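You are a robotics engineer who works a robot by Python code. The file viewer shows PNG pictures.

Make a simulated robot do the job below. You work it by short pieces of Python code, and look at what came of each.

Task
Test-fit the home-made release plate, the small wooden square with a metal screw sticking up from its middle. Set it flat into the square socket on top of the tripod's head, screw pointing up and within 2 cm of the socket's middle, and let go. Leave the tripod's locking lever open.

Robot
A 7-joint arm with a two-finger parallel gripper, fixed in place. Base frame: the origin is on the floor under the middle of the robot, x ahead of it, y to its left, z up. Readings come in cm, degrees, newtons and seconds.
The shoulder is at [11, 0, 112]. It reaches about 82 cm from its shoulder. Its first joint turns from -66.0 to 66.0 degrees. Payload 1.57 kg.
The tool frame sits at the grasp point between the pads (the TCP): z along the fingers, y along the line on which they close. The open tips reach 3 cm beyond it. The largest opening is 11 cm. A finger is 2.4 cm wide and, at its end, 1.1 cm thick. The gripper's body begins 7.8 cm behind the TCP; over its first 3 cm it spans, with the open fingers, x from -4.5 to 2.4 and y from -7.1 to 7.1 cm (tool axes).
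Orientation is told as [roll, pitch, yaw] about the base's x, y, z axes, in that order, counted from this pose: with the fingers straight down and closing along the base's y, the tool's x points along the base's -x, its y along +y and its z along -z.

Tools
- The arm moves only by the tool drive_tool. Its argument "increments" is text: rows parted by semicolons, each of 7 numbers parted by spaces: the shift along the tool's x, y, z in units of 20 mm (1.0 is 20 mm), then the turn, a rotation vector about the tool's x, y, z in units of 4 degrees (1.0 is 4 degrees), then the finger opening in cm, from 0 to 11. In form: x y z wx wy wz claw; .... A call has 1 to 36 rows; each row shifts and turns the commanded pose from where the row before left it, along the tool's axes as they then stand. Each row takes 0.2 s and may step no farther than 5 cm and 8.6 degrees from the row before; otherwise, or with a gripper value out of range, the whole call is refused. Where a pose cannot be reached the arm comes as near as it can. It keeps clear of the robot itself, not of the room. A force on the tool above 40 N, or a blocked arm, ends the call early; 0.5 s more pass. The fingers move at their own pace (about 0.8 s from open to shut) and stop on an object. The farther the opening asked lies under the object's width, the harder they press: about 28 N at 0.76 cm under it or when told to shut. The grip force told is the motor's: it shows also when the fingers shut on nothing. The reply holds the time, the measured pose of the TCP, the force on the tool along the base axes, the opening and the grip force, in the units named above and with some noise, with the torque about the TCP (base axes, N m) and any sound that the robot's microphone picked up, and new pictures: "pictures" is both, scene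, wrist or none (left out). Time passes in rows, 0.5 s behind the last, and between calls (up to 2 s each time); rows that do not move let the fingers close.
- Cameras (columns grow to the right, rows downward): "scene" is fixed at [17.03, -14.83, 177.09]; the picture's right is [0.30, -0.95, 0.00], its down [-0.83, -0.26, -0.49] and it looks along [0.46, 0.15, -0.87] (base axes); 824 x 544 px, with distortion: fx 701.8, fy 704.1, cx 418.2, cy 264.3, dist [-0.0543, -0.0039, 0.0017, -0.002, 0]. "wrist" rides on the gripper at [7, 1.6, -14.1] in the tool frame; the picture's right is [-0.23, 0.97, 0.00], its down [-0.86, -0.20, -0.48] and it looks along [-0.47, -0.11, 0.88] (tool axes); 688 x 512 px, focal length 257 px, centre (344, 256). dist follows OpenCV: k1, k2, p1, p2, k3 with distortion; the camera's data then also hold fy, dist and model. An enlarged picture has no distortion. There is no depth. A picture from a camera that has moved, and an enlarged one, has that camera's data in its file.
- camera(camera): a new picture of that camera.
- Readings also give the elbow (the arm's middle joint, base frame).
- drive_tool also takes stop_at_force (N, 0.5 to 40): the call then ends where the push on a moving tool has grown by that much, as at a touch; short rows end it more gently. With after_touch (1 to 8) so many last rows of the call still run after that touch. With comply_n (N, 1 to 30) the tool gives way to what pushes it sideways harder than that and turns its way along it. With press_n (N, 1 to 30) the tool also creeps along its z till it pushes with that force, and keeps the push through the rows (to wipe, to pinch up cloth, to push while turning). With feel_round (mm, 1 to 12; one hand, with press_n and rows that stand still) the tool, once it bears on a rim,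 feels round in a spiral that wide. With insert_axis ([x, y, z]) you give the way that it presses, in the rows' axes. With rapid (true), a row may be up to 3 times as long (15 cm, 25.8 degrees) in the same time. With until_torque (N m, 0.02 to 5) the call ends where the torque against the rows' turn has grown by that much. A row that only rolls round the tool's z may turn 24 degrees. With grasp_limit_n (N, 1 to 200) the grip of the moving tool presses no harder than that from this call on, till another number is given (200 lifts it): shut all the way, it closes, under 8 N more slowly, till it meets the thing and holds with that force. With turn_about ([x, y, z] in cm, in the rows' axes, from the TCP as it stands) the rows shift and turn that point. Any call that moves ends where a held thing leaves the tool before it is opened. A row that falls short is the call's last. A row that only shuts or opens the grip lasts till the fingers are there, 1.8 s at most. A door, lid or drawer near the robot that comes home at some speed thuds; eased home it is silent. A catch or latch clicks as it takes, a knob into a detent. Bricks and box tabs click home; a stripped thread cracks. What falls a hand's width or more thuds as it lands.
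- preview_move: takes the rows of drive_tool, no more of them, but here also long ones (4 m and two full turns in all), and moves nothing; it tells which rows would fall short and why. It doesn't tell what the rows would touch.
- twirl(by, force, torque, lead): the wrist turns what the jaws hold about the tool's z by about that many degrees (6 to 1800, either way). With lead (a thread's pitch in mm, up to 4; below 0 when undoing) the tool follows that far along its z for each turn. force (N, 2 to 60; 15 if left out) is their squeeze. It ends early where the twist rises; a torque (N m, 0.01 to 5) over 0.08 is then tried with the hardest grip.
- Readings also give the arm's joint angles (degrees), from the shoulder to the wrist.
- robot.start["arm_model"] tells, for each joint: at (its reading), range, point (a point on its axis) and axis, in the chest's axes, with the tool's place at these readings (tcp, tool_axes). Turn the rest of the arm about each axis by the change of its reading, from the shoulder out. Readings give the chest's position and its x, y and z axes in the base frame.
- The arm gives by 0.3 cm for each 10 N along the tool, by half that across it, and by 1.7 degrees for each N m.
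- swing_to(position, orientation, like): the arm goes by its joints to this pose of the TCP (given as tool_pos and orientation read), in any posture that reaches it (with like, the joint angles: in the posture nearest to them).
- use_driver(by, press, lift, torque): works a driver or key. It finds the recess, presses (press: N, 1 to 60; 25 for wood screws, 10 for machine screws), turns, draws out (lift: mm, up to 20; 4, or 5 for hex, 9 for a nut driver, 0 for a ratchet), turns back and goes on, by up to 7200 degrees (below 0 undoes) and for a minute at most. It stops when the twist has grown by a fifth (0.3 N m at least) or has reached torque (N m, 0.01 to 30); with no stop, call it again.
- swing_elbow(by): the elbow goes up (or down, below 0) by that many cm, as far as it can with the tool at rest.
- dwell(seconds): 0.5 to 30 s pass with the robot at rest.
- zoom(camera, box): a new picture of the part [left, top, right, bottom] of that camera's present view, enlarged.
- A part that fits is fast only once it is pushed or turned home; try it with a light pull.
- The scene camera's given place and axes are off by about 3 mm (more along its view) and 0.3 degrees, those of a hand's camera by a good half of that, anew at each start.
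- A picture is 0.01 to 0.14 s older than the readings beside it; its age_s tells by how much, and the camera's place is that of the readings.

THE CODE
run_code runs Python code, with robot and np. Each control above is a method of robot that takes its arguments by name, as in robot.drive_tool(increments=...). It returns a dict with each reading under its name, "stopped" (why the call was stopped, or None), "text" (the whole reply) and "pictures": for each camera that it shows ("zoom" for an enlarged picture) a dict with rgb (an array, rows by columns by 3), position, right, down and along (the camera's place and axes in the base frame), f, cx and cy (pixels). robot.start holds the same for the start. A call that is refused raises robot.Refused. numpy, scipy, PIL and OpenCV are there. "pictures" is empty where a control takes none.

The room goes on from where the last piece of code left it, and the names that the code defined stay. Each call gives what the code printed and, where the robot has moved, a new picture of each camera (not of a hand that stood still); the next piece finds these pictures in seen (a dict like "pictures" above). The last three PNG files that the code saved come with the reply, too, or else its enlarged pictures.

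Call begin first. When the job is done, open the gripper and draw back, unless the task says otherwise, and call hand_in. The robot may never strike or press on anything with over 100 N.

Request:
begin()

```text
The code runs in /workdir/runs/start0.
time: 0.0
tool_pos: [42.27, 11.41, 112.04]
orientation: [0.0, -0.1, 0.1]
ft_force: [0.5, 0.2, -0.4]
wrist_torque: [0.01, 0.0, 0.0]
finger_gap: 10.97
gripper_force: 0.1
joint angles: [-29.1, 12.6, -1.2, 104.0, 0.3, 63.4, 27.8]
elbow: [19.81, 5.0, 144.14]
chest position: [11.01, -0.05, 112.0]
chest axes: [[1.0, 0.0, 0.0], [0.0, 1.0, 0.0], [0.0, 0.0, 1.0]]
at 0 s; pictures: scene, wrist
```

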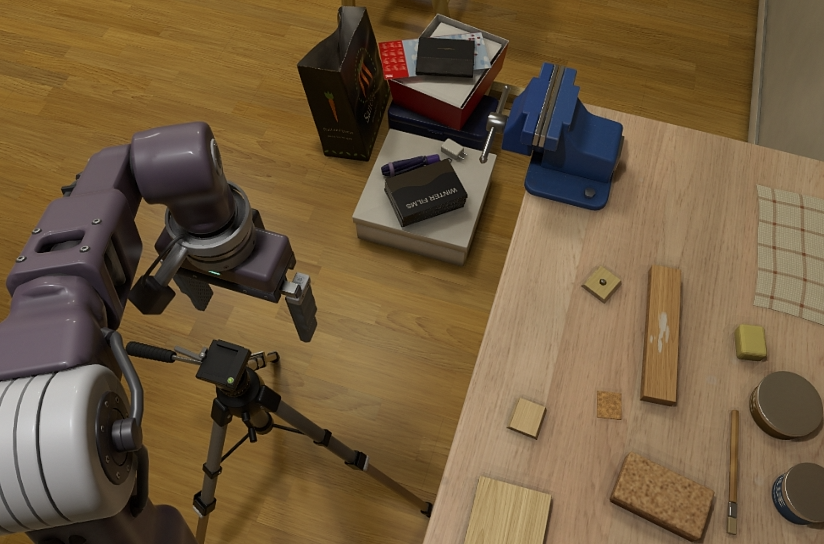

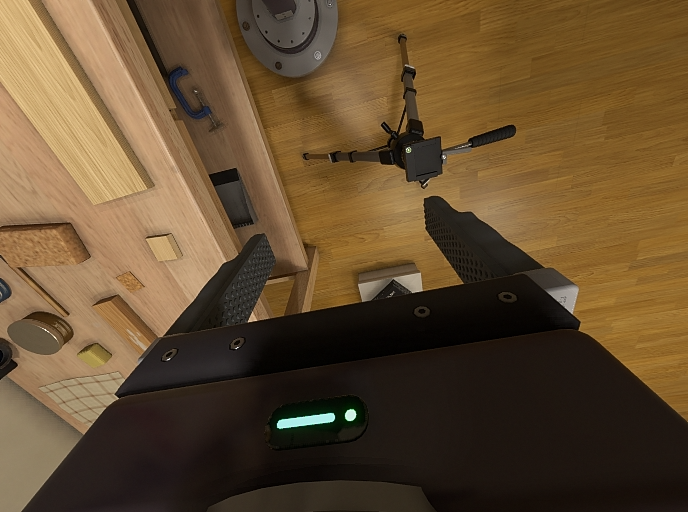

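```python
import numpy as np
from PIL import Image
print(robot.start.keys())
print(robot.start["arm_model"])
for k,v in robot.start["pictures"].items():
    print(k,{a:b for a,b in v.items() if a!='rgb'})
z1=robot.zoom(camera="scene",box=[170,310,290,400])
z2=robot.zoom(camera="scene",box=[560,250,650,320])
z3=robot.zoom(camera="wrist",box=[370,110,490,200])
for i,z in enumerate([z1,z2,z3]):
    p=z["pictures"]["zoom"]
    print({a:b for a,b in p.items() if a!='rgb'},p['rgb'].shape)
    Image.fromarray(p['rgb']).save(f"z{i}.png")
```

```text
dict_keys(['stopped', 'text', 'time', 'tool_pos', 'orientation', 'ft_force', 'wrist_torque', 'finger_gap', 'gripper_force', 'joint angles', 'elbow', 'chest position', 'chest axes', 'pictures', 'arm_model'])
{'at': [-29.06, 12.56, -1.17, 104.04, 0.28, 63.41, 27.8], 'range': [[-64.0, 64.0], [-84.0, 118.0], [-147.0, 147.0], [2.0, 147.0], [-164.0, 164.0], [-115.0, 115.0], [-172.0, 172.0]], 'point': [[0.0, 0.0, -11.4], [0.0, 0.0, 0.0], [1.92, 1.07, 9.85], [8.72, 4.78, 32.25], [15.94, 8.61, 31.17], [31.21, 11.41, 23.75], [31.21, 11.41, 17.35]], 'axis': [[0.0, 0.0, -1.0], [-0.4858, 0.8741, 0.0], [0.1901, 0.1056, 0.9761], [-0.4683, 0.8836, -0.0044], [0.791, 0.417, -0.4477], [-0.4664, 0.8846, -0.0001], [0.0, -0.0001, -1.0]], 'slides': [False, False, False, False, False, False, False], 'tcp': [31.21, 11.41, 0.05], 'tool_axes': [[-1.0, 0.0, 0.0], [0.0, 1.0, -0.0001], [0.0, -0.0001, -1.0]]}
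scene {'position': array([ 17.03, -14.83, 177.09]), 'right': array([ 0.2989, -0.9543,  0.    ]), 'down': array([-0.8339, -0.2612, -0.4862]), 'along': array([ 0.464 ,  0.1454, -0.8738]), 'f': 701.8, 'cx': 418.2, 'cy': 264.3, 'fy': 704.1, 'dist': array([-0.0543, -0.0039,  0.0017, -0.002 ,  0.    ]), 'model': 'radial', 'age_s': 0.033}
wrist {'position': array([ 35.18,  13.04, 126.17]), 'right': array([ 0.2263,  0.9741, -0.0018]), 'down': array([ 0.8553, -0.1978,  0.4789]), 'along': array([ 0.4661, -0.1099, -0.8779]), 'f': 257.2, 'cx': 344.0, 'cy': 256.0, 'age_s': 0.026}
{'position': array([ 17.03, -14.83, 177.09]), 'right': array([ 0.2989, -0.9543,  0.    ]), 'down': array([-0.8339, -0.2612, -0.4862]), 'along': array([ 0.464 ,  0.1454, -0.8738]), 'f': 4214.5, 'cx': 1546.7, 'cy': -273.9, 'age_s': 0.033} (543, 824, 3)
{'position': array([ 17.03, -14.83, 177.09]), 'right': array([ 0.2989, -0.9543,  0.    ]), 'down': array([-0.8339, -0.2612, -0.4862]), 'along': array([ 0.464 ,  0.1454, -0.8738]), 'f': 5420.8, 'cx': -1040.2, 'cy': 112.0, 'age_s': 0.033} (543, 824, 3)
{'position': array([ 35.18,  13.04, 126.17]), 'right': array([ 0.2263,  0.9741, -0.0018]), 'down': array([ 0.8553, -0.1978,  0.4789]), 'along': array([ 0.4661, -0.1099, -0.8779]), 'f': 1462.9, 'cx': -145.2, 'cy': 830.6, 'age_s': 0.026} (512, 688, 3)
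at 0 s; pictures: z0.png, z1.png, z2.png
```

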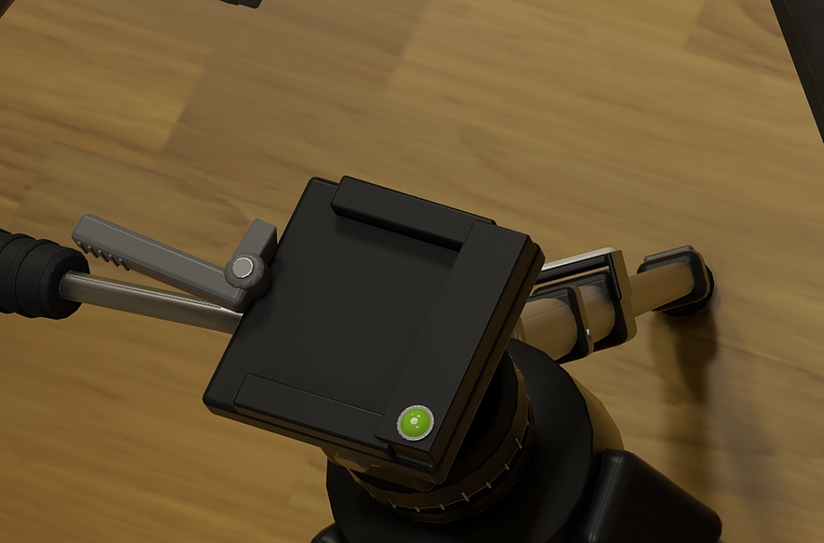

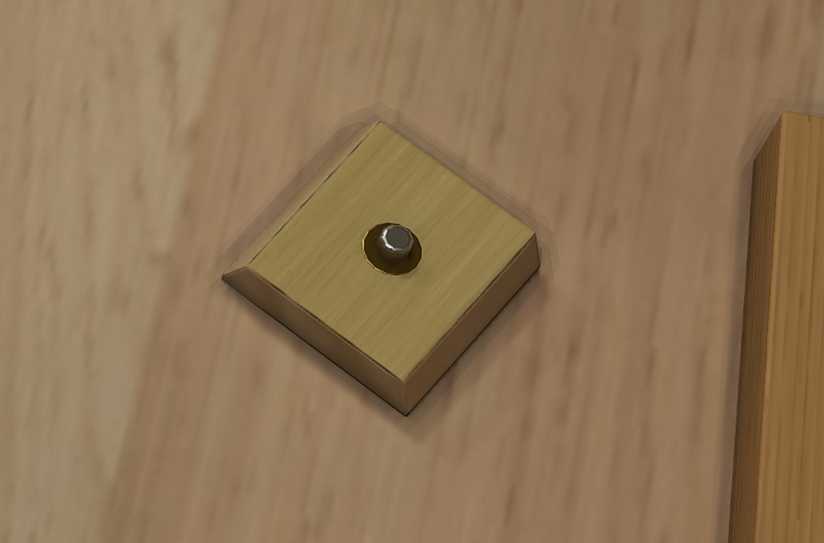

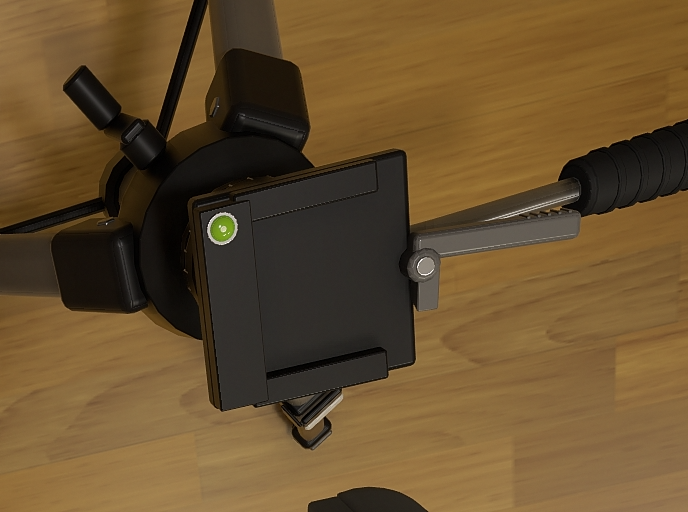

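```python
import cv2
from scipy.spatial.transform import Rotation as Rot
np.set_printoptions(precision=2,suppress=True)
def ray(p,u,v):
    if 'dist' in p and p.get('dist') is not None:
        K=np.array([[p['f'],0,p['cx']],[0,p.get('fy',p['f']),p['cy']],[0,0,1]])
        x,y=cv2.undistortPoints(np.array([[[u,v]]],float),K,np.array(p['dist']))[0,0]
    else:
        x=(u-p['cx'])/p['f'];y=(v-p['cy'])/p.get('fy',p['f'])
    d=np.array(p['along'])+x*np.array(p['right'])+y*np.array(p['down'])
    return np.array(p['position'],float),d/np.linalg.norm(d)
def tri(*obs):
    A=np.zeros((3,3));b=np.zeros(3);rs=[]
    for p,u,v in obs:
        o,d=ray(p,u,v);M=np.eye(3)-np.outer(d,d);A+=M;b+=M@o;rs.append((o,M))
    X=np.linalg.solve(A,b)
    return X,np.array([np.linalg.norm(M@(X-o)) for o,M in rs])
def onz(p,u,v,z):
    o,d=ray(p,u,v);return o+d*(z-o[2])/d[2]
def proj(p,X):
    d=np.array(X)-p['position']
    x=d@p['right']/(d@p['along']);y=d@p['down']/(d@p['along'])
    if 'dist' in p:
        k1,k2,p1,p2,k3=p['dist'];r2=x*x+y*y;f=1+k1*r2+k2*r2*r2
        x,y=x*f+2*p1*x*y+p2*(r2+2*x*x),y*f+p1*(r2+2*y*y)+2*p2*x*y
    return np.array([p['cx']+p['f']*x,p['cy']+p.get('fy',p['f'])*y])
S1=z1['pictures']['zoom'];S2=z2['pictures']['zoom'];W1=z3['pictures']['zoom']
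for n,a,b in [('bubble',(415,422),(222,228)),('pivot',(243,267),(425,265)),('far wall end outer',(344,176),(387,377)),('far wall end inner',(331,203),(386,349)),('backwall far corner',(529,235),(221,410)),('near wall end in',(247,374),(377,190)),('corner floor far',(313,178),(415,365)),('corner floor near',(203,400),(405,151))]:
    print(n,*tri((S1,*a),(W1,*b)))
```

```text
bubble [43.1  23.12 76.08] [0.03 0.03]
pivot [46.18 30.06 73.88] [0.01 0.01]
far wall end outer [49.54 28.72 73.62] [0.13 0.13]
far wall end inner [48.65 28.72 73.62] [0.05 0.05]
backwall far corner [48.73 22.49 75.97] [0.13 0.13]
near wall end in [43.42 28.5  74.27] [0.03 0.03]
corner floor far [49.9  30.35 71.56] [0.15 0.15]
corner floor near [42.61 29.66 73.45] [0.08 0.08]
at 0 s; pictures: none, as the robot has not moved
```

```python
R0=np.diag([-1.,1,-1])
def Rof(o): return Rot.from_euler('xyz',o,degrees=True).as_matrix()@R0
def Oof(R): return Rot.from_matrix(R@R0).as_euler('xyz',degrees=True)
st={'r':robot.start,'claw':11.0}
def show(r):
    print('t',r['time'],'pos',r['tool_pos'],'ori',r['orientation'],'F',r['ft_force'],'T',r['wrist_torque'],'gap',r['finger_gap'],'gf',r['gripper_force'],'stop',r['stopped'])
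    if 'sound' in r['text'].lower() or r['stopped']: print(r['text'])
def rows_to(p0,Ra,p1,Rb,claw,step=3.0,astep=6.0,n=None):
    p0=np.array(p0,float);p1=np.array(p1,float)
    rv=Rot.from_matrix(Ra.T@Rb).as_rotvec(degrees=True)
    if n is None: n=max(1,int(np.ceil(max(np.linalg.norm(p1-p0)/step,np.linalg.norm(rv)/astep))))
    rows=[];R=Ra.copy()
    for i in range(n):
        d=R.T@((p1-p0)/n)/2.0
        w=rv/n/4.0
        rows.append(' '.join(f'{x:.5f}' for x in list(d)+list(w))+f' {claw:.2f}')
        R=R@Rot.from_rotvec(rv/n,degrees=True).as_matrix()
    return rows
def drive(rows,**kw):
    r=robot.drive_tool(increments='; '.join(rows),**kw);st['r']=r;show(r);return r
def go(p,o=None,claw=None,step=3.0,astep=6.0,hold=0,preview=False,**kw):
    r=st['r']
    if claw is None: claw=st['claw']
    Ra=Rof(r['orientation']);Rb=Ra if o is None else Rof(o)
    rows=rows_to(r['tool_pos'],Ra,p,Rb,claw,step,astep)+[f'0 0 0 0 0 0 {claw:.2f}']*hold
    if preview:
        q=robot.preview_move(increments='; '.join(rows));print(q['text']);return q
    st['claw']=claw
    return drive(rows,**kw)
def zm(cam,box,name=None):
    p=robot.zoom(camera=cam,box=[int(round(b)) for b in box])['pictures']['zoom']
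    if name: Image.fromarray(p['rgb']).save(name)
    return p
def zat(cam,X,w,name=None):
    c=robot.camera(camera=cam)['pictures'][cam]
    u,v=proj(c,X);H,W=c['rgb'].shape[:2];h=w*H/W
    l=min(max(u-w/2,0),W-w);t=min(max(v-h/2,0),H-h)
    return zm(cam,[l,t,l+w,t+h],name)
go([44,26,98],[0,0,0],preview=True)
go([44,26,98],[0,0,0],hold=2)
W2=zat('wrist',[46,26,75],150,'w2.png')
```

```text
every row is in reach
t 2.0 pos [44.01, 25.89, 97.96] ori [-0.1, -0.1, 0.1] F [0.7, -0.1, -1.0] T [0.0, 0.01, 0.0] gap 10.97 gf 0.1 stop None
at 2 s; pictures: scene, wrist, w2.png
```

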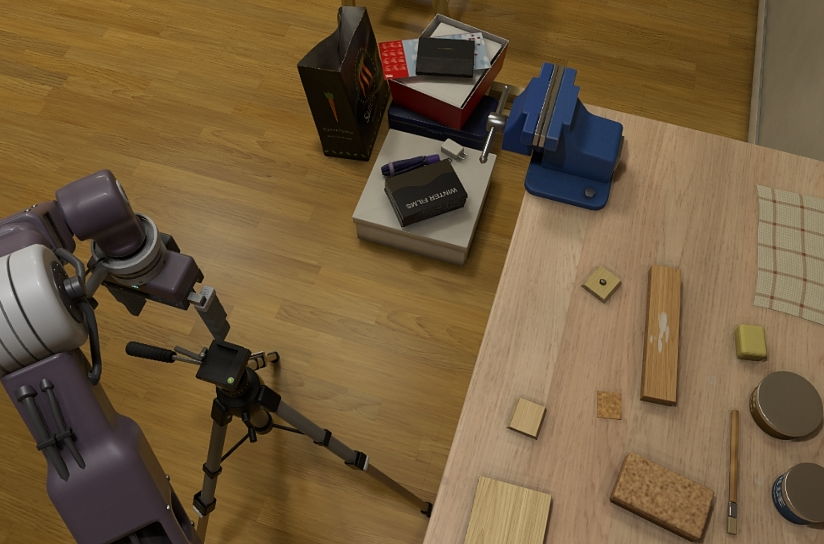

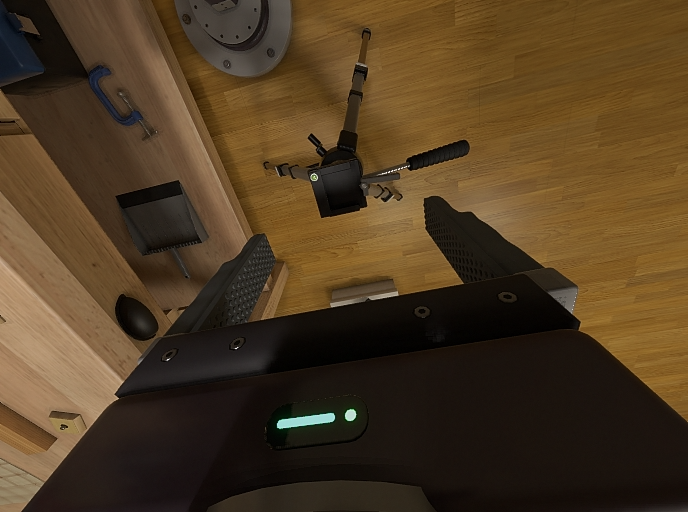

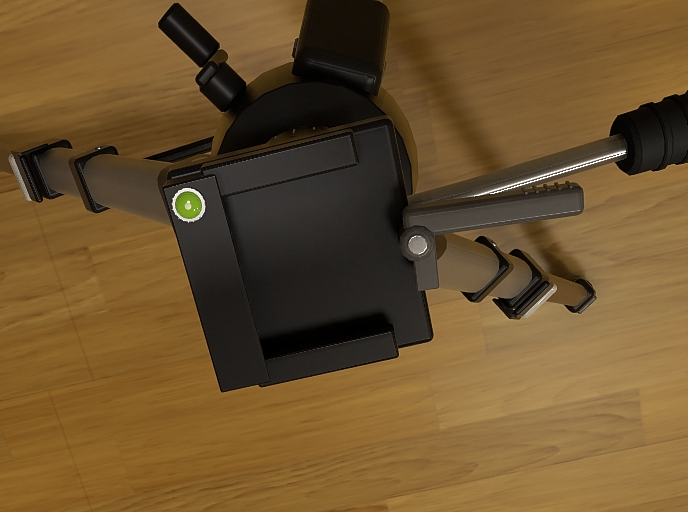

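```python
pts={'bubble':((415,422),(222,228),(188,204)),'pivot':((243,267),(425,265),(418,244)),'far wall end outer':((344,176),(387,377),(398,356)),'far wall end inner':((331,203),(386,349),(394,331)),'backwall far corner':((529,235),(221,410),(222,391)),'near wall end in':((247,374),(377,190),(358,163)),'corner floor far':((313,178),(415,365),(433,341)),'corner floor near':((203,400),(405,151),(390,118))}
for n,(a,b,c) in pts.items():
    print(n,*tri((S1,*a),(W1,*b),(W2,*c)),' | ',*tri((W1,*b),(W2,*c)))
```

```text
bubble [42.66 22.39 78.45] [0.23 0.24 0.14]  |  [42.6  22.44 79.4 ] [0. 0.]
pivot [45.21 28.4  78.15] [0.28 0.26 0.18]  |  [45.05 28.29 79.34] [0.03 0.03]
far wall end outer [48.37 27.16 77.93] [0.35 0.25 0.2 ]  |  [48.22 27.11 78.93] [0.02 0.02]
far wall end inner [47.59 27.2  77.84] [0.32 0.24 0.23]  |  [47.4  27.14 78.94] [0.07 0.07]
backwall far corner [48.11 21.8  78.38] [0.29 0.22 0.18]  |  [47.99 21.86 79.21] [0.02 0.02]
near wall end in [42.78 27.23 77.67] [0.26 0.27 0.16]  |  [42.68 27.14 78.89] [0.01 0.01]
corner floor far [48.41 28.29 77.07] [0.4  0.29 0.23]  |  [48.24 28.2  78.25] [0.02 0.02]
corner floor near [42.   28.36 76.81] [0.23 0.29 0.13]  |  [41.88 28.23 78.17] [0.01 0.01]
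at 2 s; pictures: none, as the robot has not moved
```

```python
H=np.array([45.2,25.2,78.8])
go([45,25,89],[0,0,0],hold=2)
W3=zat('wrist',H,150,'w3.png')
go([38,25,90],[0,0,0],hold=2)
c=robot.camera(camera='wrist')['pictures']['wrist'];print(proj(c,H))
W4=zat('wrist',H,150,'w4.png')
go([54,25,89],[0,0,0],hold=2)
W5=zat('wrist',H,170,'w5.png')
```

```text
t 3.3 pos [44.88, 25.06, 89.04] ori [0.0, 0.0, 0.1] F [-0.1, 0.3, 0.5] T [-0.02, -0.04, -0.01] gap 10.97 gf 0.0 stop None
t 4.4 pos [38.22, 25.02, 90.17] ori [0.0, -0.1, 0.0] F [0.0, 0.0, 0.2] T [0.01, 0.0, -0.02] gap 10.97 gf 0.0 stop None
[360.03 256.62]
t 6.1 pos [53.74, 24.97, 88.7] ori [-0.2, 0.4, -0.1] F [-0.1, -0.3, -0.8] T [0.04, -0.01, 0.02] gap 10.97 gf 0.1 stop None
at 6 s; pictures: scene, wrist, w3.png, w4.png, w5.png
```

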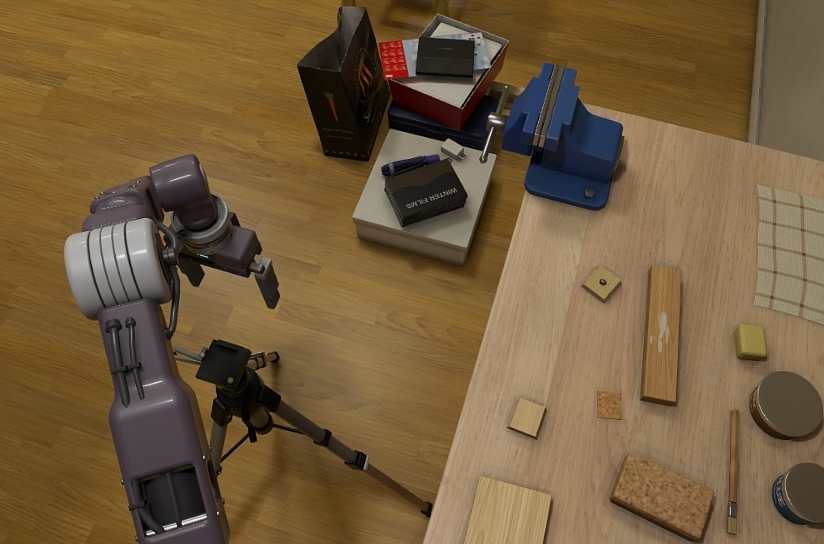

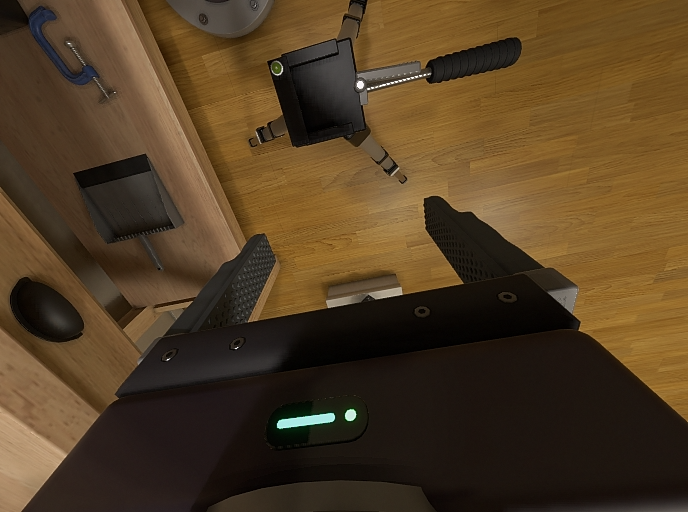

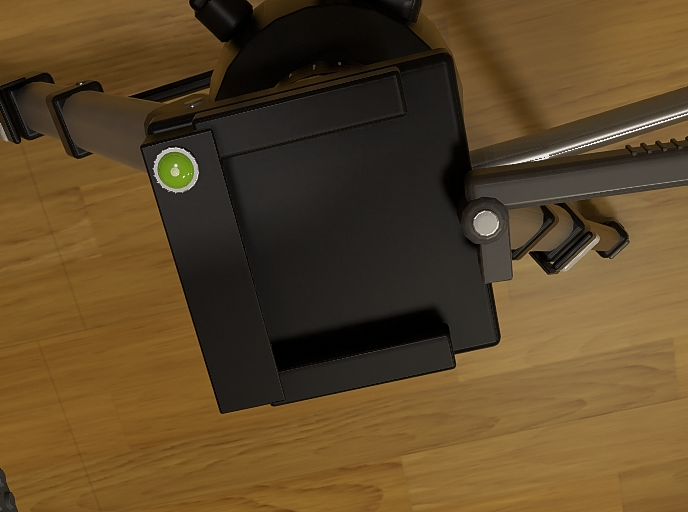

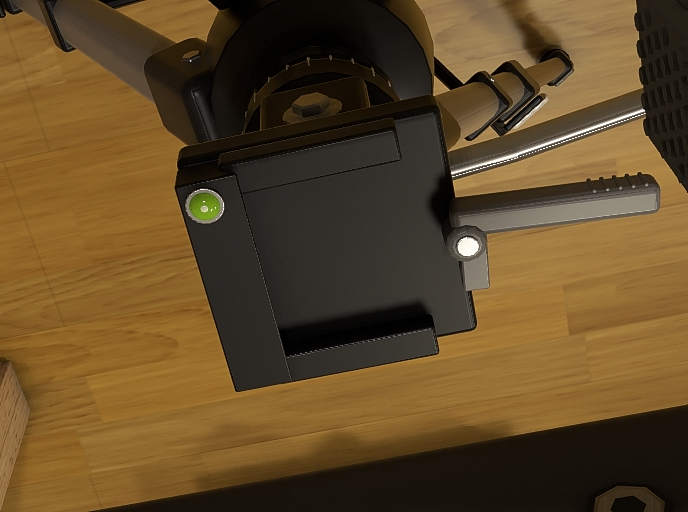

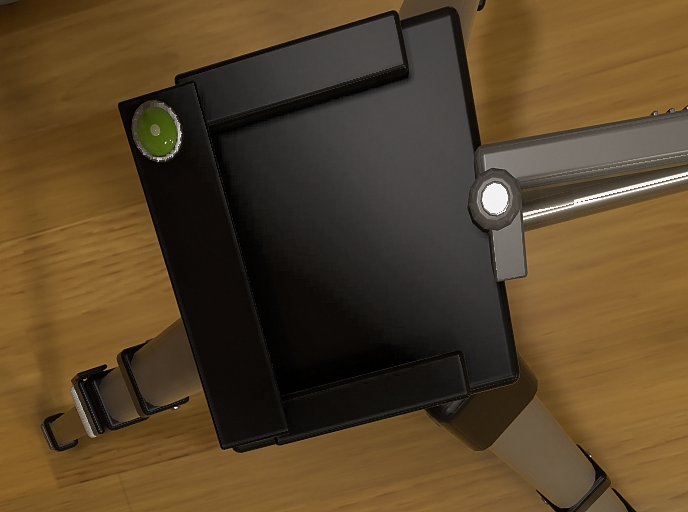

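```python
pts={'bubble':((175,170),(204,207),(156,131)),
'pivot':((486,223),(468,245),(495,199)),
'farwall end outer':((455,367),(438,353),(468,394)),
'farwall end inner':((449,335),(434,327),(461,352)),
'back far outer':((221,412),(236,391),(221,448)),
'back far inner':((285,401),(290,381),(287,432)),
'back near outer':((141,146),(176,186),(119,103)),
'back near inner':((211,130),(236,175),(194,83)),
'nearwall end in':((406,113),(400,159),(405,66)),
'nearwall end out':((398,72),(395,129),(396,12)),
'floor far':((499,343),(476,328),(518,379)),
'floor near':((448,54),(437,109),(455,9)),
'cam tip':((512,279),(489,288),(526,275)),
}
P={}
for n,(a,b,c) in pts.items():
    X,e=tri((W3,*a),(W4,*b),(W5,*c));P[n]=X;print(n,X,e)
def bright(p,g=0.55): return (255*(p['rgb']/255.)**g).astype(np.uint8)
go([45,25,92],[0,0,-45],hold=0)
go([45,24,90],[0,0,-90],hold=2,preview=True)
go([45,24,90],[0,0,-90],hold=2)
W6=zat('wrist',H,150);Image.fromarray(bright(W6)).save('w6.png')
go([45,32,90],[0,0,-90],hold=2)
W7=zat('wrist',H,140);Image.fromarray(bright(W7)).save('w7.png')
```

```text
bubble [42.58 22.41 79.72] [0.09 0.09 0.06]
pivot [45.   28.21 79.71] [0.09 0.07 0.04]
farwall end outer [48.1  27.04 79.34] [0.1  0.08 0.04]
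farwall end inner [47.33 27.06 79.33] [0.08 0.07 0.04]
back far outer [47.91 21.83 79.54] [0.1  0.09 0.05]
back far inner [47.94 23.26 79.55] [0.09 0.09 0.04]
back near outer [42.01 21.87 79.52] [0.08 0.08 0.06]
back near inner [42.04 23.29 79.54] [0.1  0.08 0.06]
nearwall end in [42.63 27.06 79.29] [0.1  0.08 0.05]
nearwall end out [41.85 27.07 79.31] [0.11 0.08 0.06]
floor far [48.11 28.12 78.55] [0.1  0.08 0.05]
floor near [41.89 28.13 78.56] [0.13 0.09 0.07]
cam tip [46.32 28.54 79.64] [0.1  0.08 0.05]
t 8.2 pos [45.24, 25.06, 92.1] ori [0.4, 0.1, -45.2] F [-0.6, 0.1, -0.3] T [-0.04, 0.03, -0.04] gap 10.97 gf 0.0 stop None
every row is in reach
t 10.4 pos [44.85, 24.03, 89.93] ori [0.0, -0.1, -89.8] F [0.6, -0.2, -0.3] T [0.01, 0.03, 0.04] gap 10.97 gf 0.0 stop None
t 11.8 pos [44.94, 32.02, 90.01] ori [-0.1, -0.3, -90.3] F [0.7, -0.5, -0.2] T [0.01, 0.02, 0.0] gap 10.97 gf 0.1 stop None
at 12 s; pictures: scene, wrist, w6.png, w7.png
```

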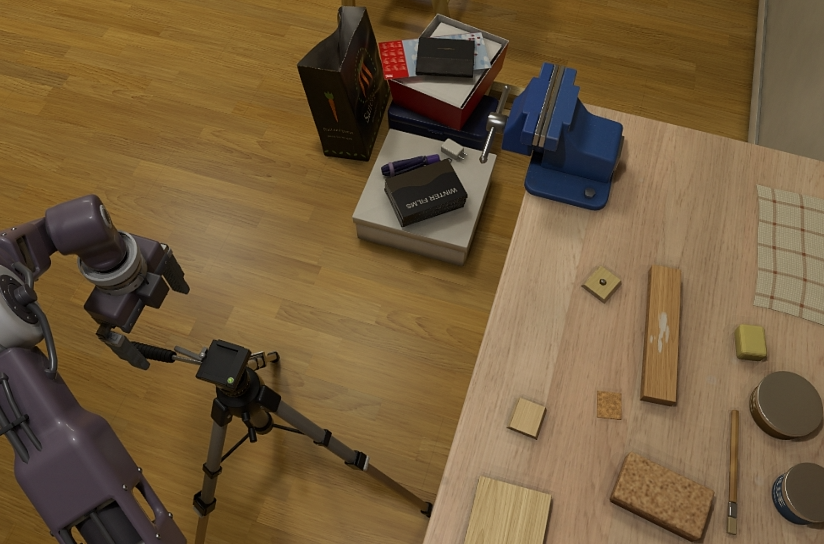

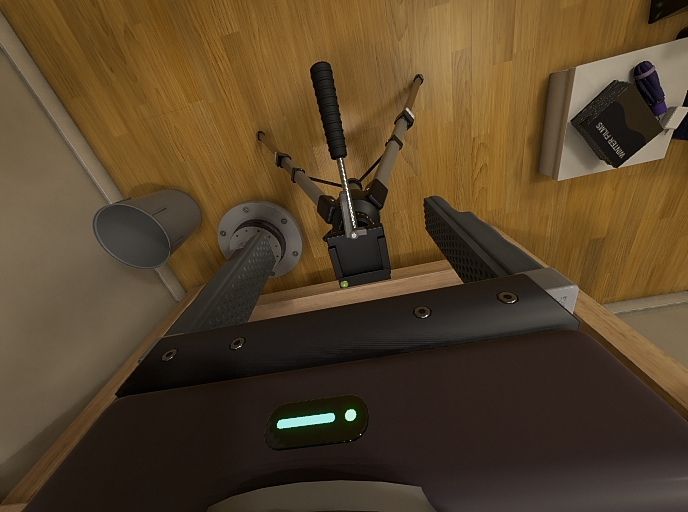

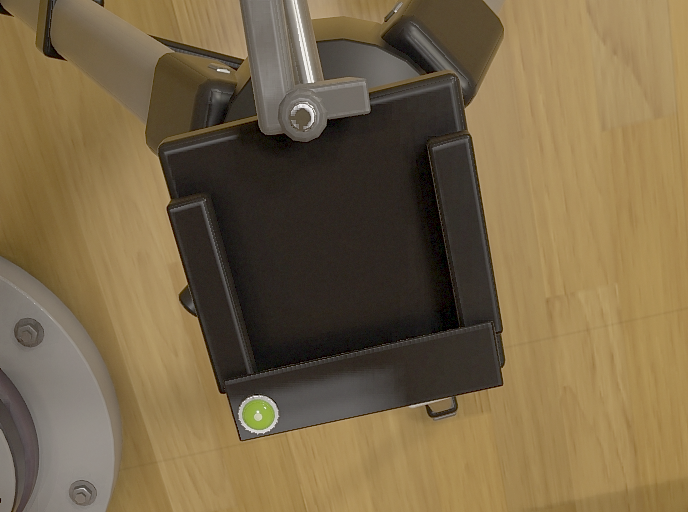

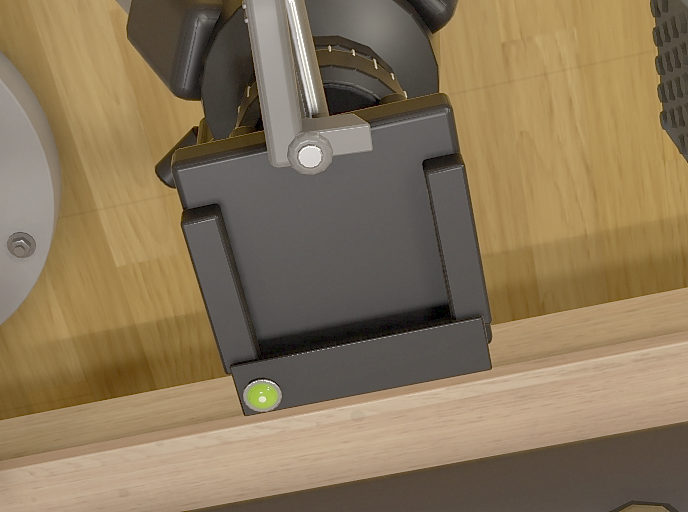

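```python
pts2={'bubble':((258,413),(262,395)),
'pivot':((302,117),(310,155)),
'farwall end outer':((468,134),(462,164)),
'farwall end inner':((432,143),(427,171)),
'back far outer':((502,385),(492,369)),
'back far inner':((493,322),(484,317)),
'back near outer':((240,440),(244,415)),
'back near inner':((225,381),(231,366)),
'nearwall end in':((207,199),(217,217)),
'nearwall end out':((168,208),(182,224)),
'floor far':((455,75),(451,106)),
'floor near':((160,150),(173,170)),
'cam tip':((369,111),(372,150)),
}
for n,(a,b,c) in pts.items():
    d,e_=pts2[n]
    X,e=tri((W3,*a),(W4,*b),(W5,*c),(W6,*d),(W7,*e_));P[n]=X;print(n,X,e, tri((W6,*d),(W7,*e_))[0])
for z in [75,80,85,90]: print(onz(S2,395,240,z))
W0=robot.start['pictures']['wrist']
print(tri((robot.start['pictures']['scene'],528,417),(W0,161,247)))
go([45,20,104],[0,0,-45],hold=0)
```

```text
bubble [42.62 22.41 79.58] [0.1  0.12 0.04 0.06 0.04] [42.66 22.51 79.72]
pivot [45.03 28.21 79.65] [0.09 0.07 0.02 0.01 0.03] [45.04 28.19 79.59]
farwall end outer [48.16 27.06 79.22] [0.1  0.11 0.01 0.04 0.03] [48.16 27.11 79.3 ]
farwall end inner [47.4  27.07 79.21] [0.09 0.08 0.03 0.04 0.02] [47.42 27.09 79.26]
back far outer [47.97 21.82 79.44] [0.11 0.1  0.03 0.02 0.06] [48.   21.87 79.53]
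back far inner [48.01 23.25 79.42] [0.09 0.11 0.04 0.02 0.05] [48.03 23.28 79.47]
back near outer [42.04 21.86 79.43] [0.09 0.09 0.04 0.03 0.04] [42.08 21.92 79.53]
back near inner [42.07 23.28 79.44] [0.11 0.09 0.04 0.02 0.04] [42.1  23.3  79.45]
nearwall end in [42.68 27.05 79.2 ] [0.13 0.07 0.04 0.06 0.04] [42.74 27.07 79.27]
nearwall end out [41.89 27.07 79.23] [0.13 0.07 0.04 0.03 0.04] [41.93 27.07 79.27]
floor far [48.16 28.13 78.46] [0.11 0.08 0.03 0.01 0.06] [48.18 28.14 78.5 ]
floor near [41.92 28.11 78.54] [0.16 0.06 0.07 0.05 0.05] [41.98 28.12 78.66]
cam tip [46.26 28.37 80.07] [0.25 0.15 0.2  0.31 0.17] [46.34 28.01 79.59]
[ 77.39 -27.91  75.  ]
[ 74.44 -27.27  80.  ]
[ 71.48 -26.63  85.  ]
[ 68.52 -25.99  90.  ]
(array([ 46.75, -20.37,  88.68]), array([0.02, 0.02]))
t 13.9 pos [45.07, 19.8, 104.02] ori [0.1, 0.2, -44.8] F [-0.3, -0.7, 0.2] T [-0.02, -0.02, 0.04] gap 10.97 gf 0.1 stop None
at 14 s; pictures: scene, wrist
```

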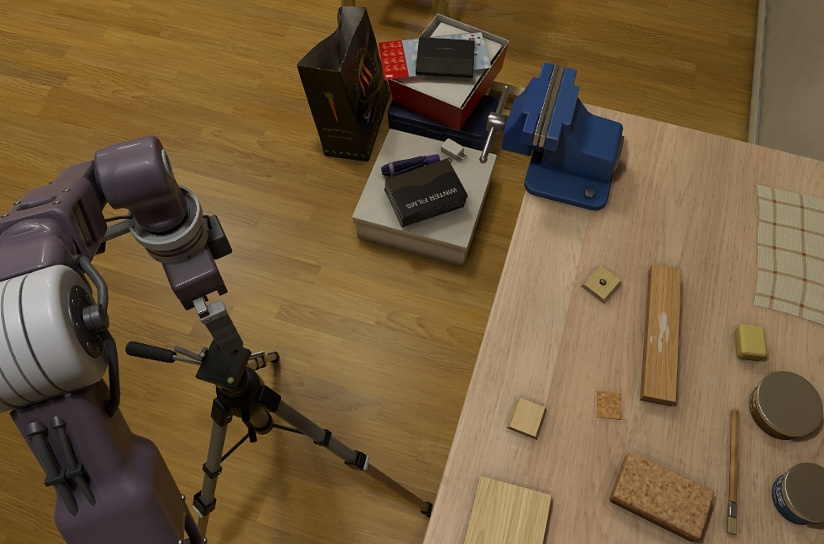

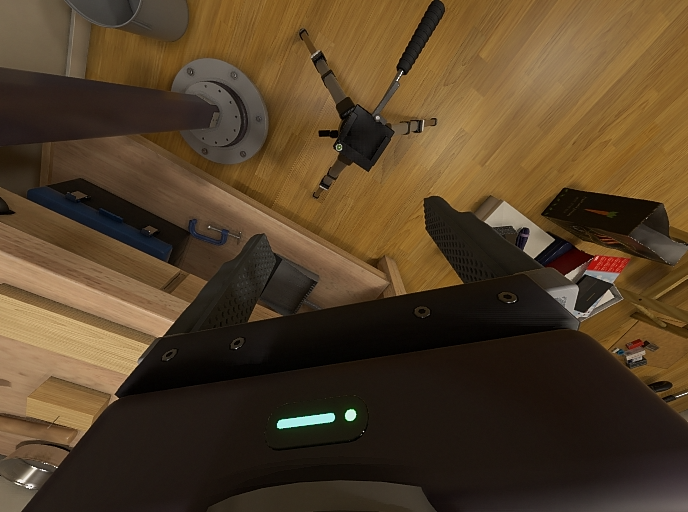

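```python
go([66,-26,104],[0,0,0],hold=2,preview=True)
go([66,-26,104],[0,0,0],hold=2)
PL=np.array([69.2,-26.1,89])
V1=zat('wrist',PL,130,'v1.png')
print(st['r']['joint angles'])
```

```text
would fall short: row 16, 17 (row 16: the arm is stretched; short by 2.5 cm and 2.0 degrees; no clear posture reaches the last pose from here; it does with the tool turned by [0.0, -30.0, 0.0] degrees about the base axes)
t 17.5 pos [63.63, -20.93, 103.87] ori [0.0, -0.5, -4.9] F [-0.5, -0.4, -1.4] T [0.02, -0.01, -0.03] gap 10.97 gf 0.0 stop None
[19.0, 67.3, 15.7, 17.5, -14.5, 95.3, -9.4]
at 18 s; pictures: scene, wrist, v1.png
```

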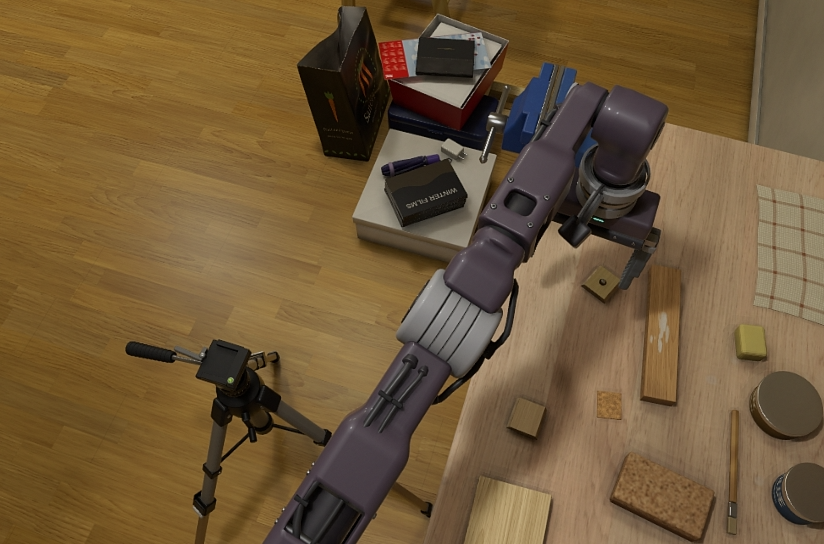

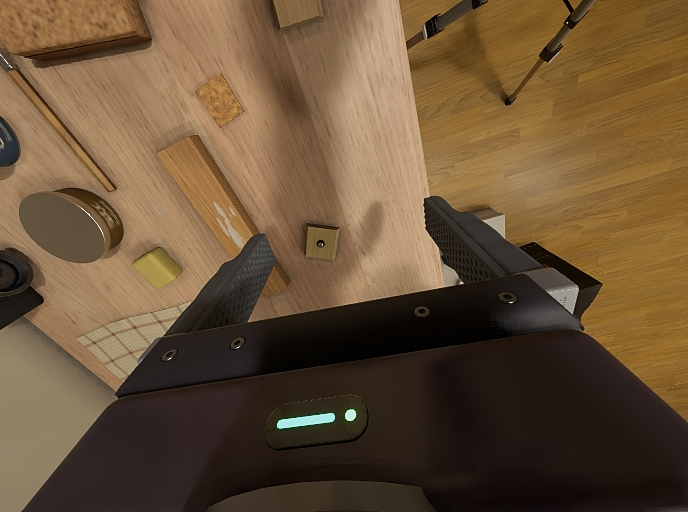

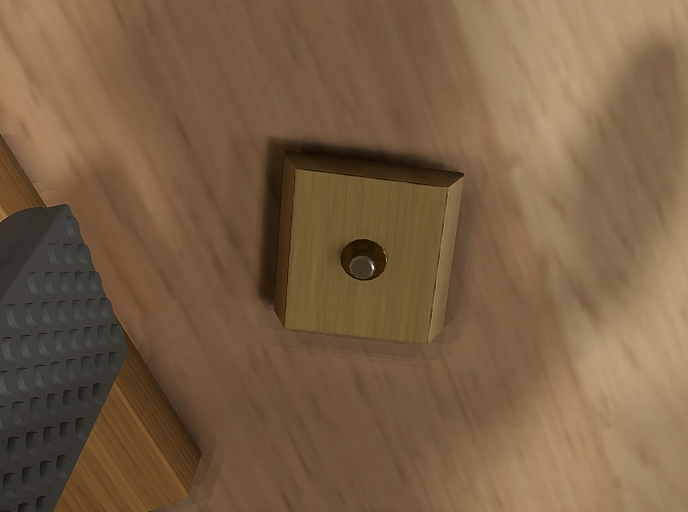

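```python
pp={'screw top':((397,238),(362,266)),
'top near-left(+y)':((246,267),(447,187)),
'top near-right(-y)':((404,381),(297,168)),
'top far-right':((536,234),(286,327)),
'top far-left':((381,121),(428,343)),
'bot near-left':((221,277),(464,174)),
'bot near-right':((407,416),(285,151)),
'bot far-right':((539,267),(274,310)),
}
for n,(a,b) in pp.items(): print(n,*tri((S2,*a),(V1,*b)))
def lean(az,tilt,spin):
    # tool leaning outward along azimuth az by tilt; spin = yaw before leaning
    a=np.radians(az);ax=np.array([np.sin(a),-np.cos(a),0])
    return Oof(Rot.from_rotvec(ax*tilt,degrees=True).as_matrix()@Rof([0,0,spin]))
o=lean(-24,25,-24);print(o,Rof(o)[:,2])
q=go([66,-25,97],o,preview=True)
```

```text
screw top [ 70.71 -26.49  86.4 ] [0.01 0.01]
top near-left(+y) [ 69.64 -23.88  85.65] [0.07 0.07]
top near-right(-y) [ 67.63 -27.07  86.56] [0.05 0.05]
top far-right [ 71.81 -29.06  86.17] [0.09 0.09]
top far-left [ 74.41 -26.02  84.43] [0.07 0.07]
bot near-left [ 69.79 -23.51  84.75] [0.11 0.11]
bot near-right [ 67.35 -27.37  85.82] [0.03 0.03]
bot far-right [ 71.46 -29.33  85.64] [0.12 0.12]
[  0. -25. -24.] [ 0.39 -0.17 -0.91]
every row is in reach
at 18 s; pictures: scene, wrist
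```

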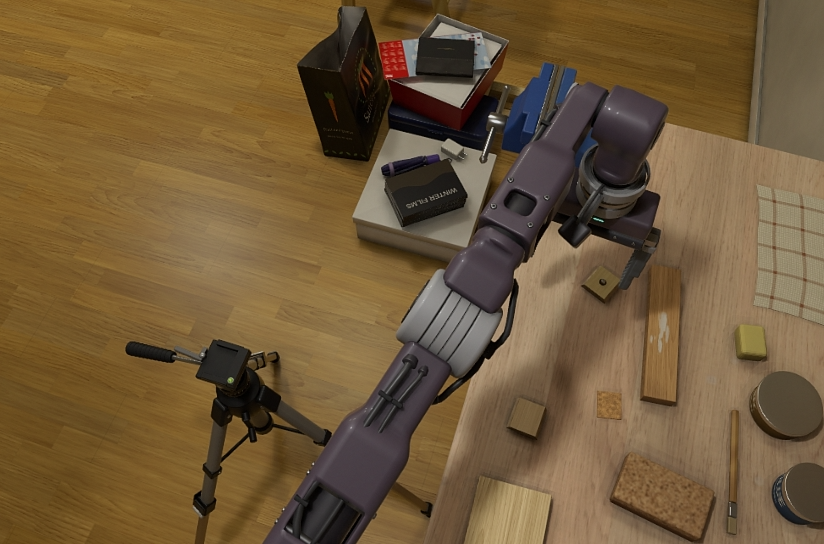

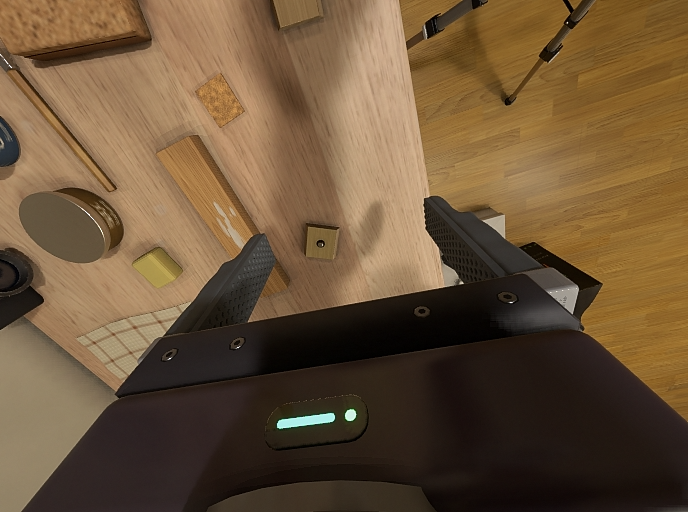

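```python
def safe_go(p,o=None,**kw):
    q=go(p,o,preview=True,**{k:v for k,v in kw.items() if k in('step','astep','claw')})
    if 'every row is in reach' not in q['text']: raise RuntimeError('not in reach')
    return go(p,o,**kw)
r=robot.swing_to(position=[65,-24,101],orientation=[0,-25,-24],like=[20,55,10,40,-10,65,0]);st['r']=r;show(r);print(r['joint angles'])
safe_go([66,-24.5,98],[0,-25,-24],hold=2)
PL=np.array([70,-26.3,87.5])
V2=zat('wrist',PL,115,'v2.png')
safe_go([63,-19,98],[0,-8,-24],hold=2)
V3=zat('wrist',PL,115,'v3.png')
```

```text
t 19.3 pos [65.01, -23.99, 101.05] ori [0.2, -25.1, -24.0] F [0.5, -0.4, 0.1] T [0.0, -0.02, 0.0] gap 10.97 gf 0.0 stop None
[12.0, 49.2, -13.7, 70.8, 14.1, 36.2, -4.4]
every row is in reach
t 20.3 pos [65.96, -24.65, 97.9] ori [0.1, -25.0, -24.0] F [-0.6, 0.5, -0.3] T [0.01, -0.02, -0.02] gap 10.97 gf 0.0 stop None
every row is in reach
t 21.3 pos [62.96, -18.85, 97.95] ori [-0.4, -8.1, -24.1] F [-0.5, 0.2, -0.4] T [-0.04, 0.0, 0.01] gap 10.97 gf 0.0 stop None
at 21 s; pictures: scene, wrist, v2.png, v3.png
```

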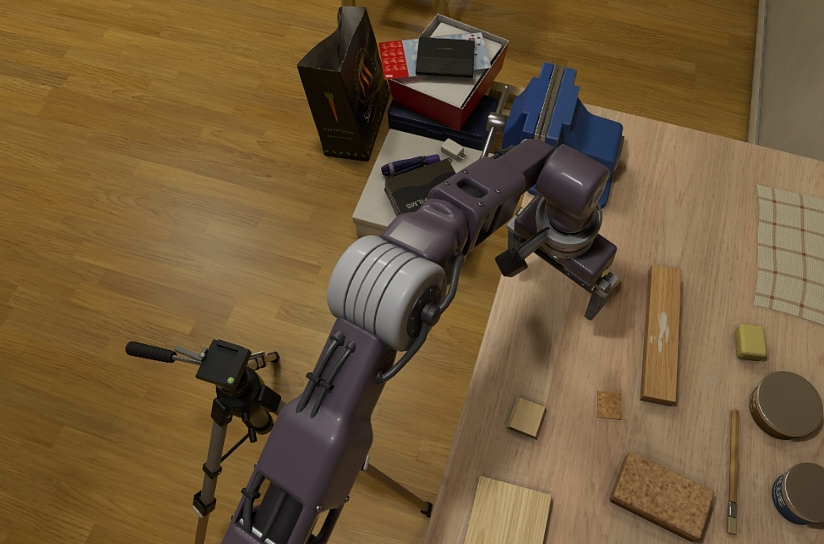

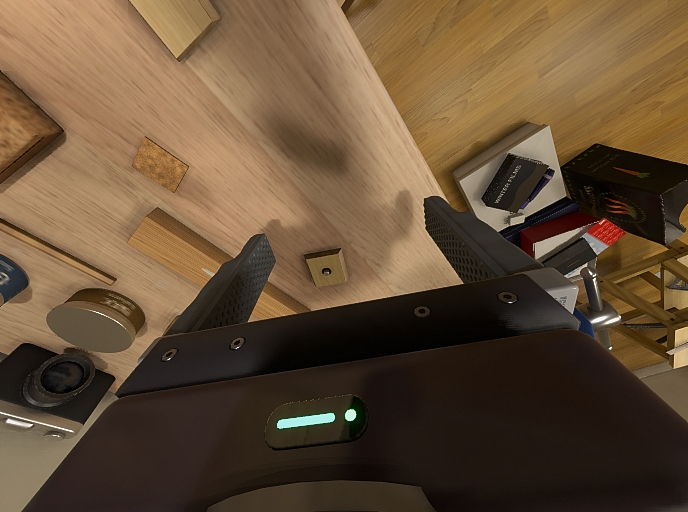

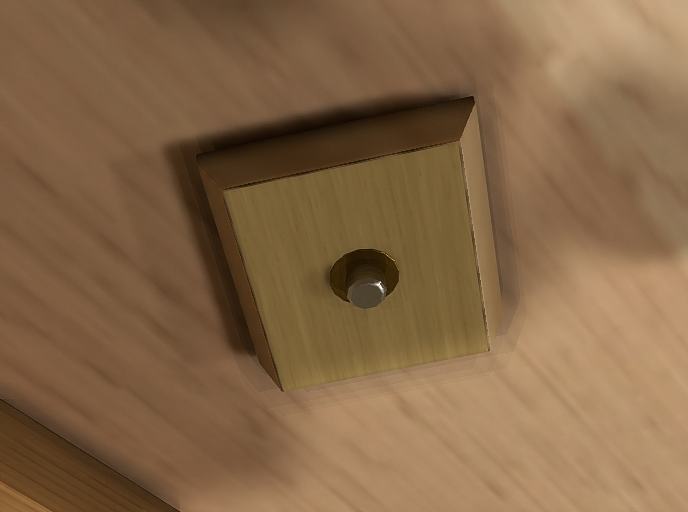

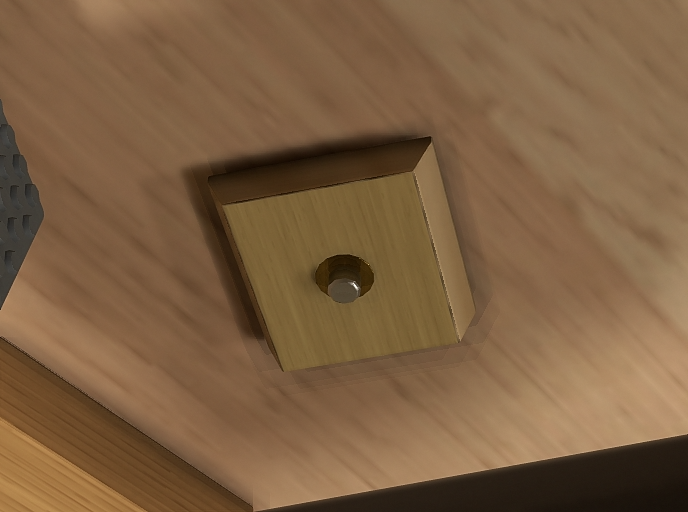

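```python
safe_go([65,-22,100],lean(-24,22,20))
safe_go([66,-29,98],lean(-24,22,66),hold=2)
print(st['r']['joint angles'])
V4=zat('wrist',PL,115,'v4.png')
safe_go([66,-24,100],lean(-24,22,-24))
safe_go([69,-21,98],lean(-24,22,-114),hold=2)
print(st['r']['joint angles'])
V5=zat('wrist',PL,115,'v5.png')
```

```text
every row is in reach
t 23.4 pos [65.09, -21.95, 100.12] ori [-15.9, -15.4, 22.5] F [0.0, -0.8, -1.0] T [-0.04, 0.01, 0.0] gap 10.97 gf 0.1 stop None
every row is in reach
t 25.5 pos [65.95, -29.1, 97.82] ori [-21.5, -0.5, 65.9] F [0.0, 0.1, 0.3] T [-0.02, -0.02, 0.0] gap 10.97 gf 0.0 stop None
[27.8, 57.5, 9.6, 58.7, -11.1, 43.0, -83.3]
every row is in reach
t 28.9 pos [66.04, -24.02, 99.95] ori [-0.2, -22.2, -24.2] F [0.7, -0.8, 0.1] T [-0.03, -0.01, 0.0] gap 10.97 gf 0.0 stop None
every row is in reach
t 32.4 pos [69.04, -20.92, 98.01] ori [22.0, 0.1, -114.1] F [0.1, 0.3, -0.5] T [-0.05, -0.05, 0.01] gap 10.97 gf 0.0 stop None
[3.0, 61.9, -30.8, 53.2, 30.8, 49.2, 84.2]
at 32 s; pictures: scene, wrist, v4.png, v5.png
```

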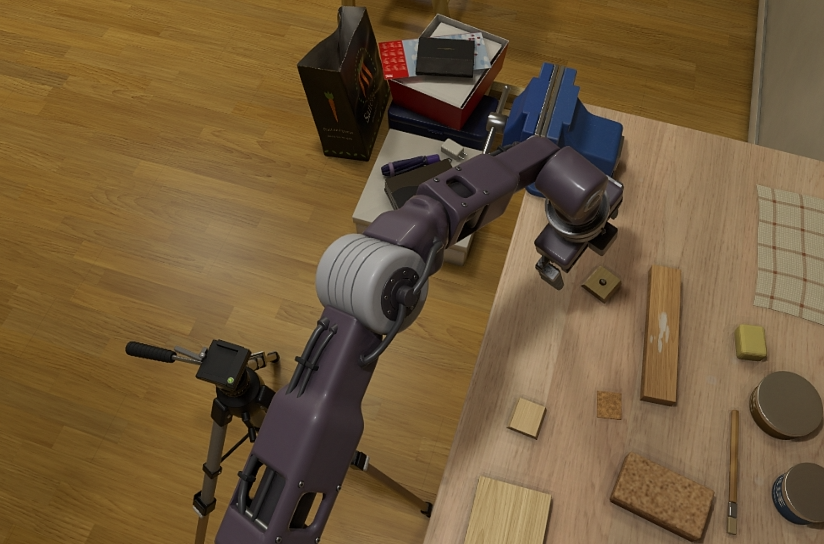

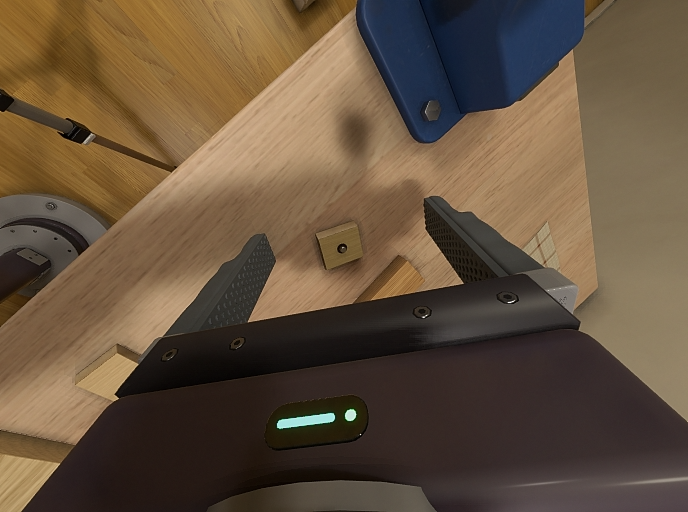

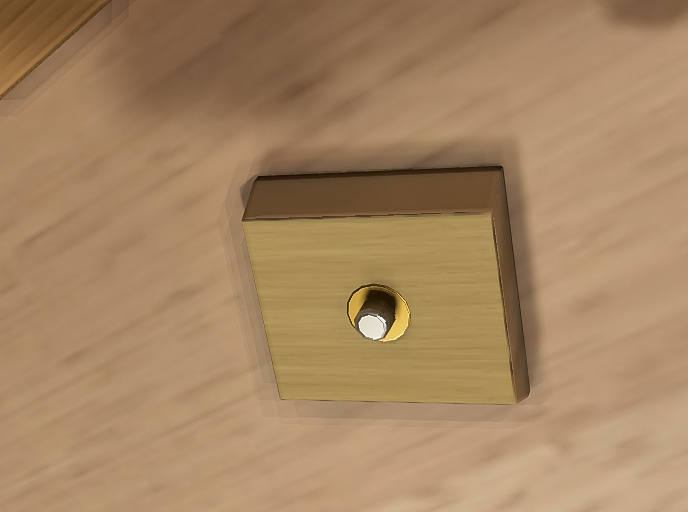

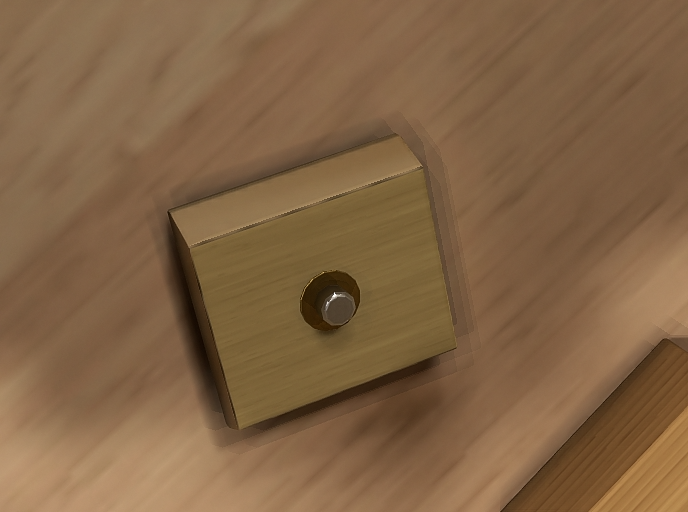

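```python
Vs=[V1,V2,V3,V4,V5]
pp={'screw':[(362,266),(366,294),(344,290),(372,327),(338,309)],
'washer':[(364,260),(364,276),(345,275),(379,313),(330,301)],
'tnl':[(447,187),(460,141),(414,172),(515,404),(190,247)],
'tnr':[(297,168),(223,190),(223,206),(492,213),(239,429)],
'tfr':[(286,327),(283,391),(284,372),(243,221),(456,348)],
'tfl':[(428,343),(490,350),(460,342),(280,399),(424,167)],
'bnl':[(464,174),(473,96),(431,137),(529,397),(168,211)],
'bnr':[(285,151),(196,156),(208,177),(502,167),None],
'bfr':[(274,310),None,None,(258,177),None],
'bfl':[None,None,(474,322),None,(397,134)]}
Q={}
for n,l in pp.items():
    X,e=tri(*[(v,*a) for v,a in zip(Vs,l) if a]);Q[n]=X;print(n,X,e)
for a,b in [('tnl','tnr'),('tfl','tfr'),('tnl','tfl'),('tnr','tfr'),('bnl','bnr')]:
    d=Q[b]-Q[a];print(a,b,np.linalg.norm(d).round(2),np.degrees(np.arctan2(d[1],d[0])).round(1))
```

```text
screw [ 69.19 -25.66  89.71] [0.06 0.07 0.07 0.12 0.11]
washer [ 69.21 -25.67  89.28] [0.09 0.08 0.07 0.14 0.13]
tnl [ 68.1  -23.21  89.28] [0.06 0.09 0.09 0.15 0.11]
tnr [ 66.6  -26.32  89.26] [0.07 0.08 0.1  0.17 0.11]
tfr [ 70.33 -28.12  89.27] [0.09 0.08 0.09 0.15 0.13]
tfl [ 71.86 -25.01  89.25] [0.06 0.1  0.07 0.13 0.15]
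bnl [ 68.22 -22.87  88.42] [0.09 0.09 0.06 0.11 0.11]
bnr [ 66.47 -26.65  88.24] [0.08 0.04 0.08 0.15]
bfr [ 70.23 -28.49  88.23] [0.14 0.14]
bfl [ 71.9  -24.58  88.94] [0.04 0.04]
tnl tnr 3.46 -115.8
tfl tfr 3.47 -116.1
tnl tfl 4.17 -25.6
tnr tfr 4.15 -25.7
bnl bnr 4.17 -114.8
at 32 s; pictures: none, as the robot has not moved
```

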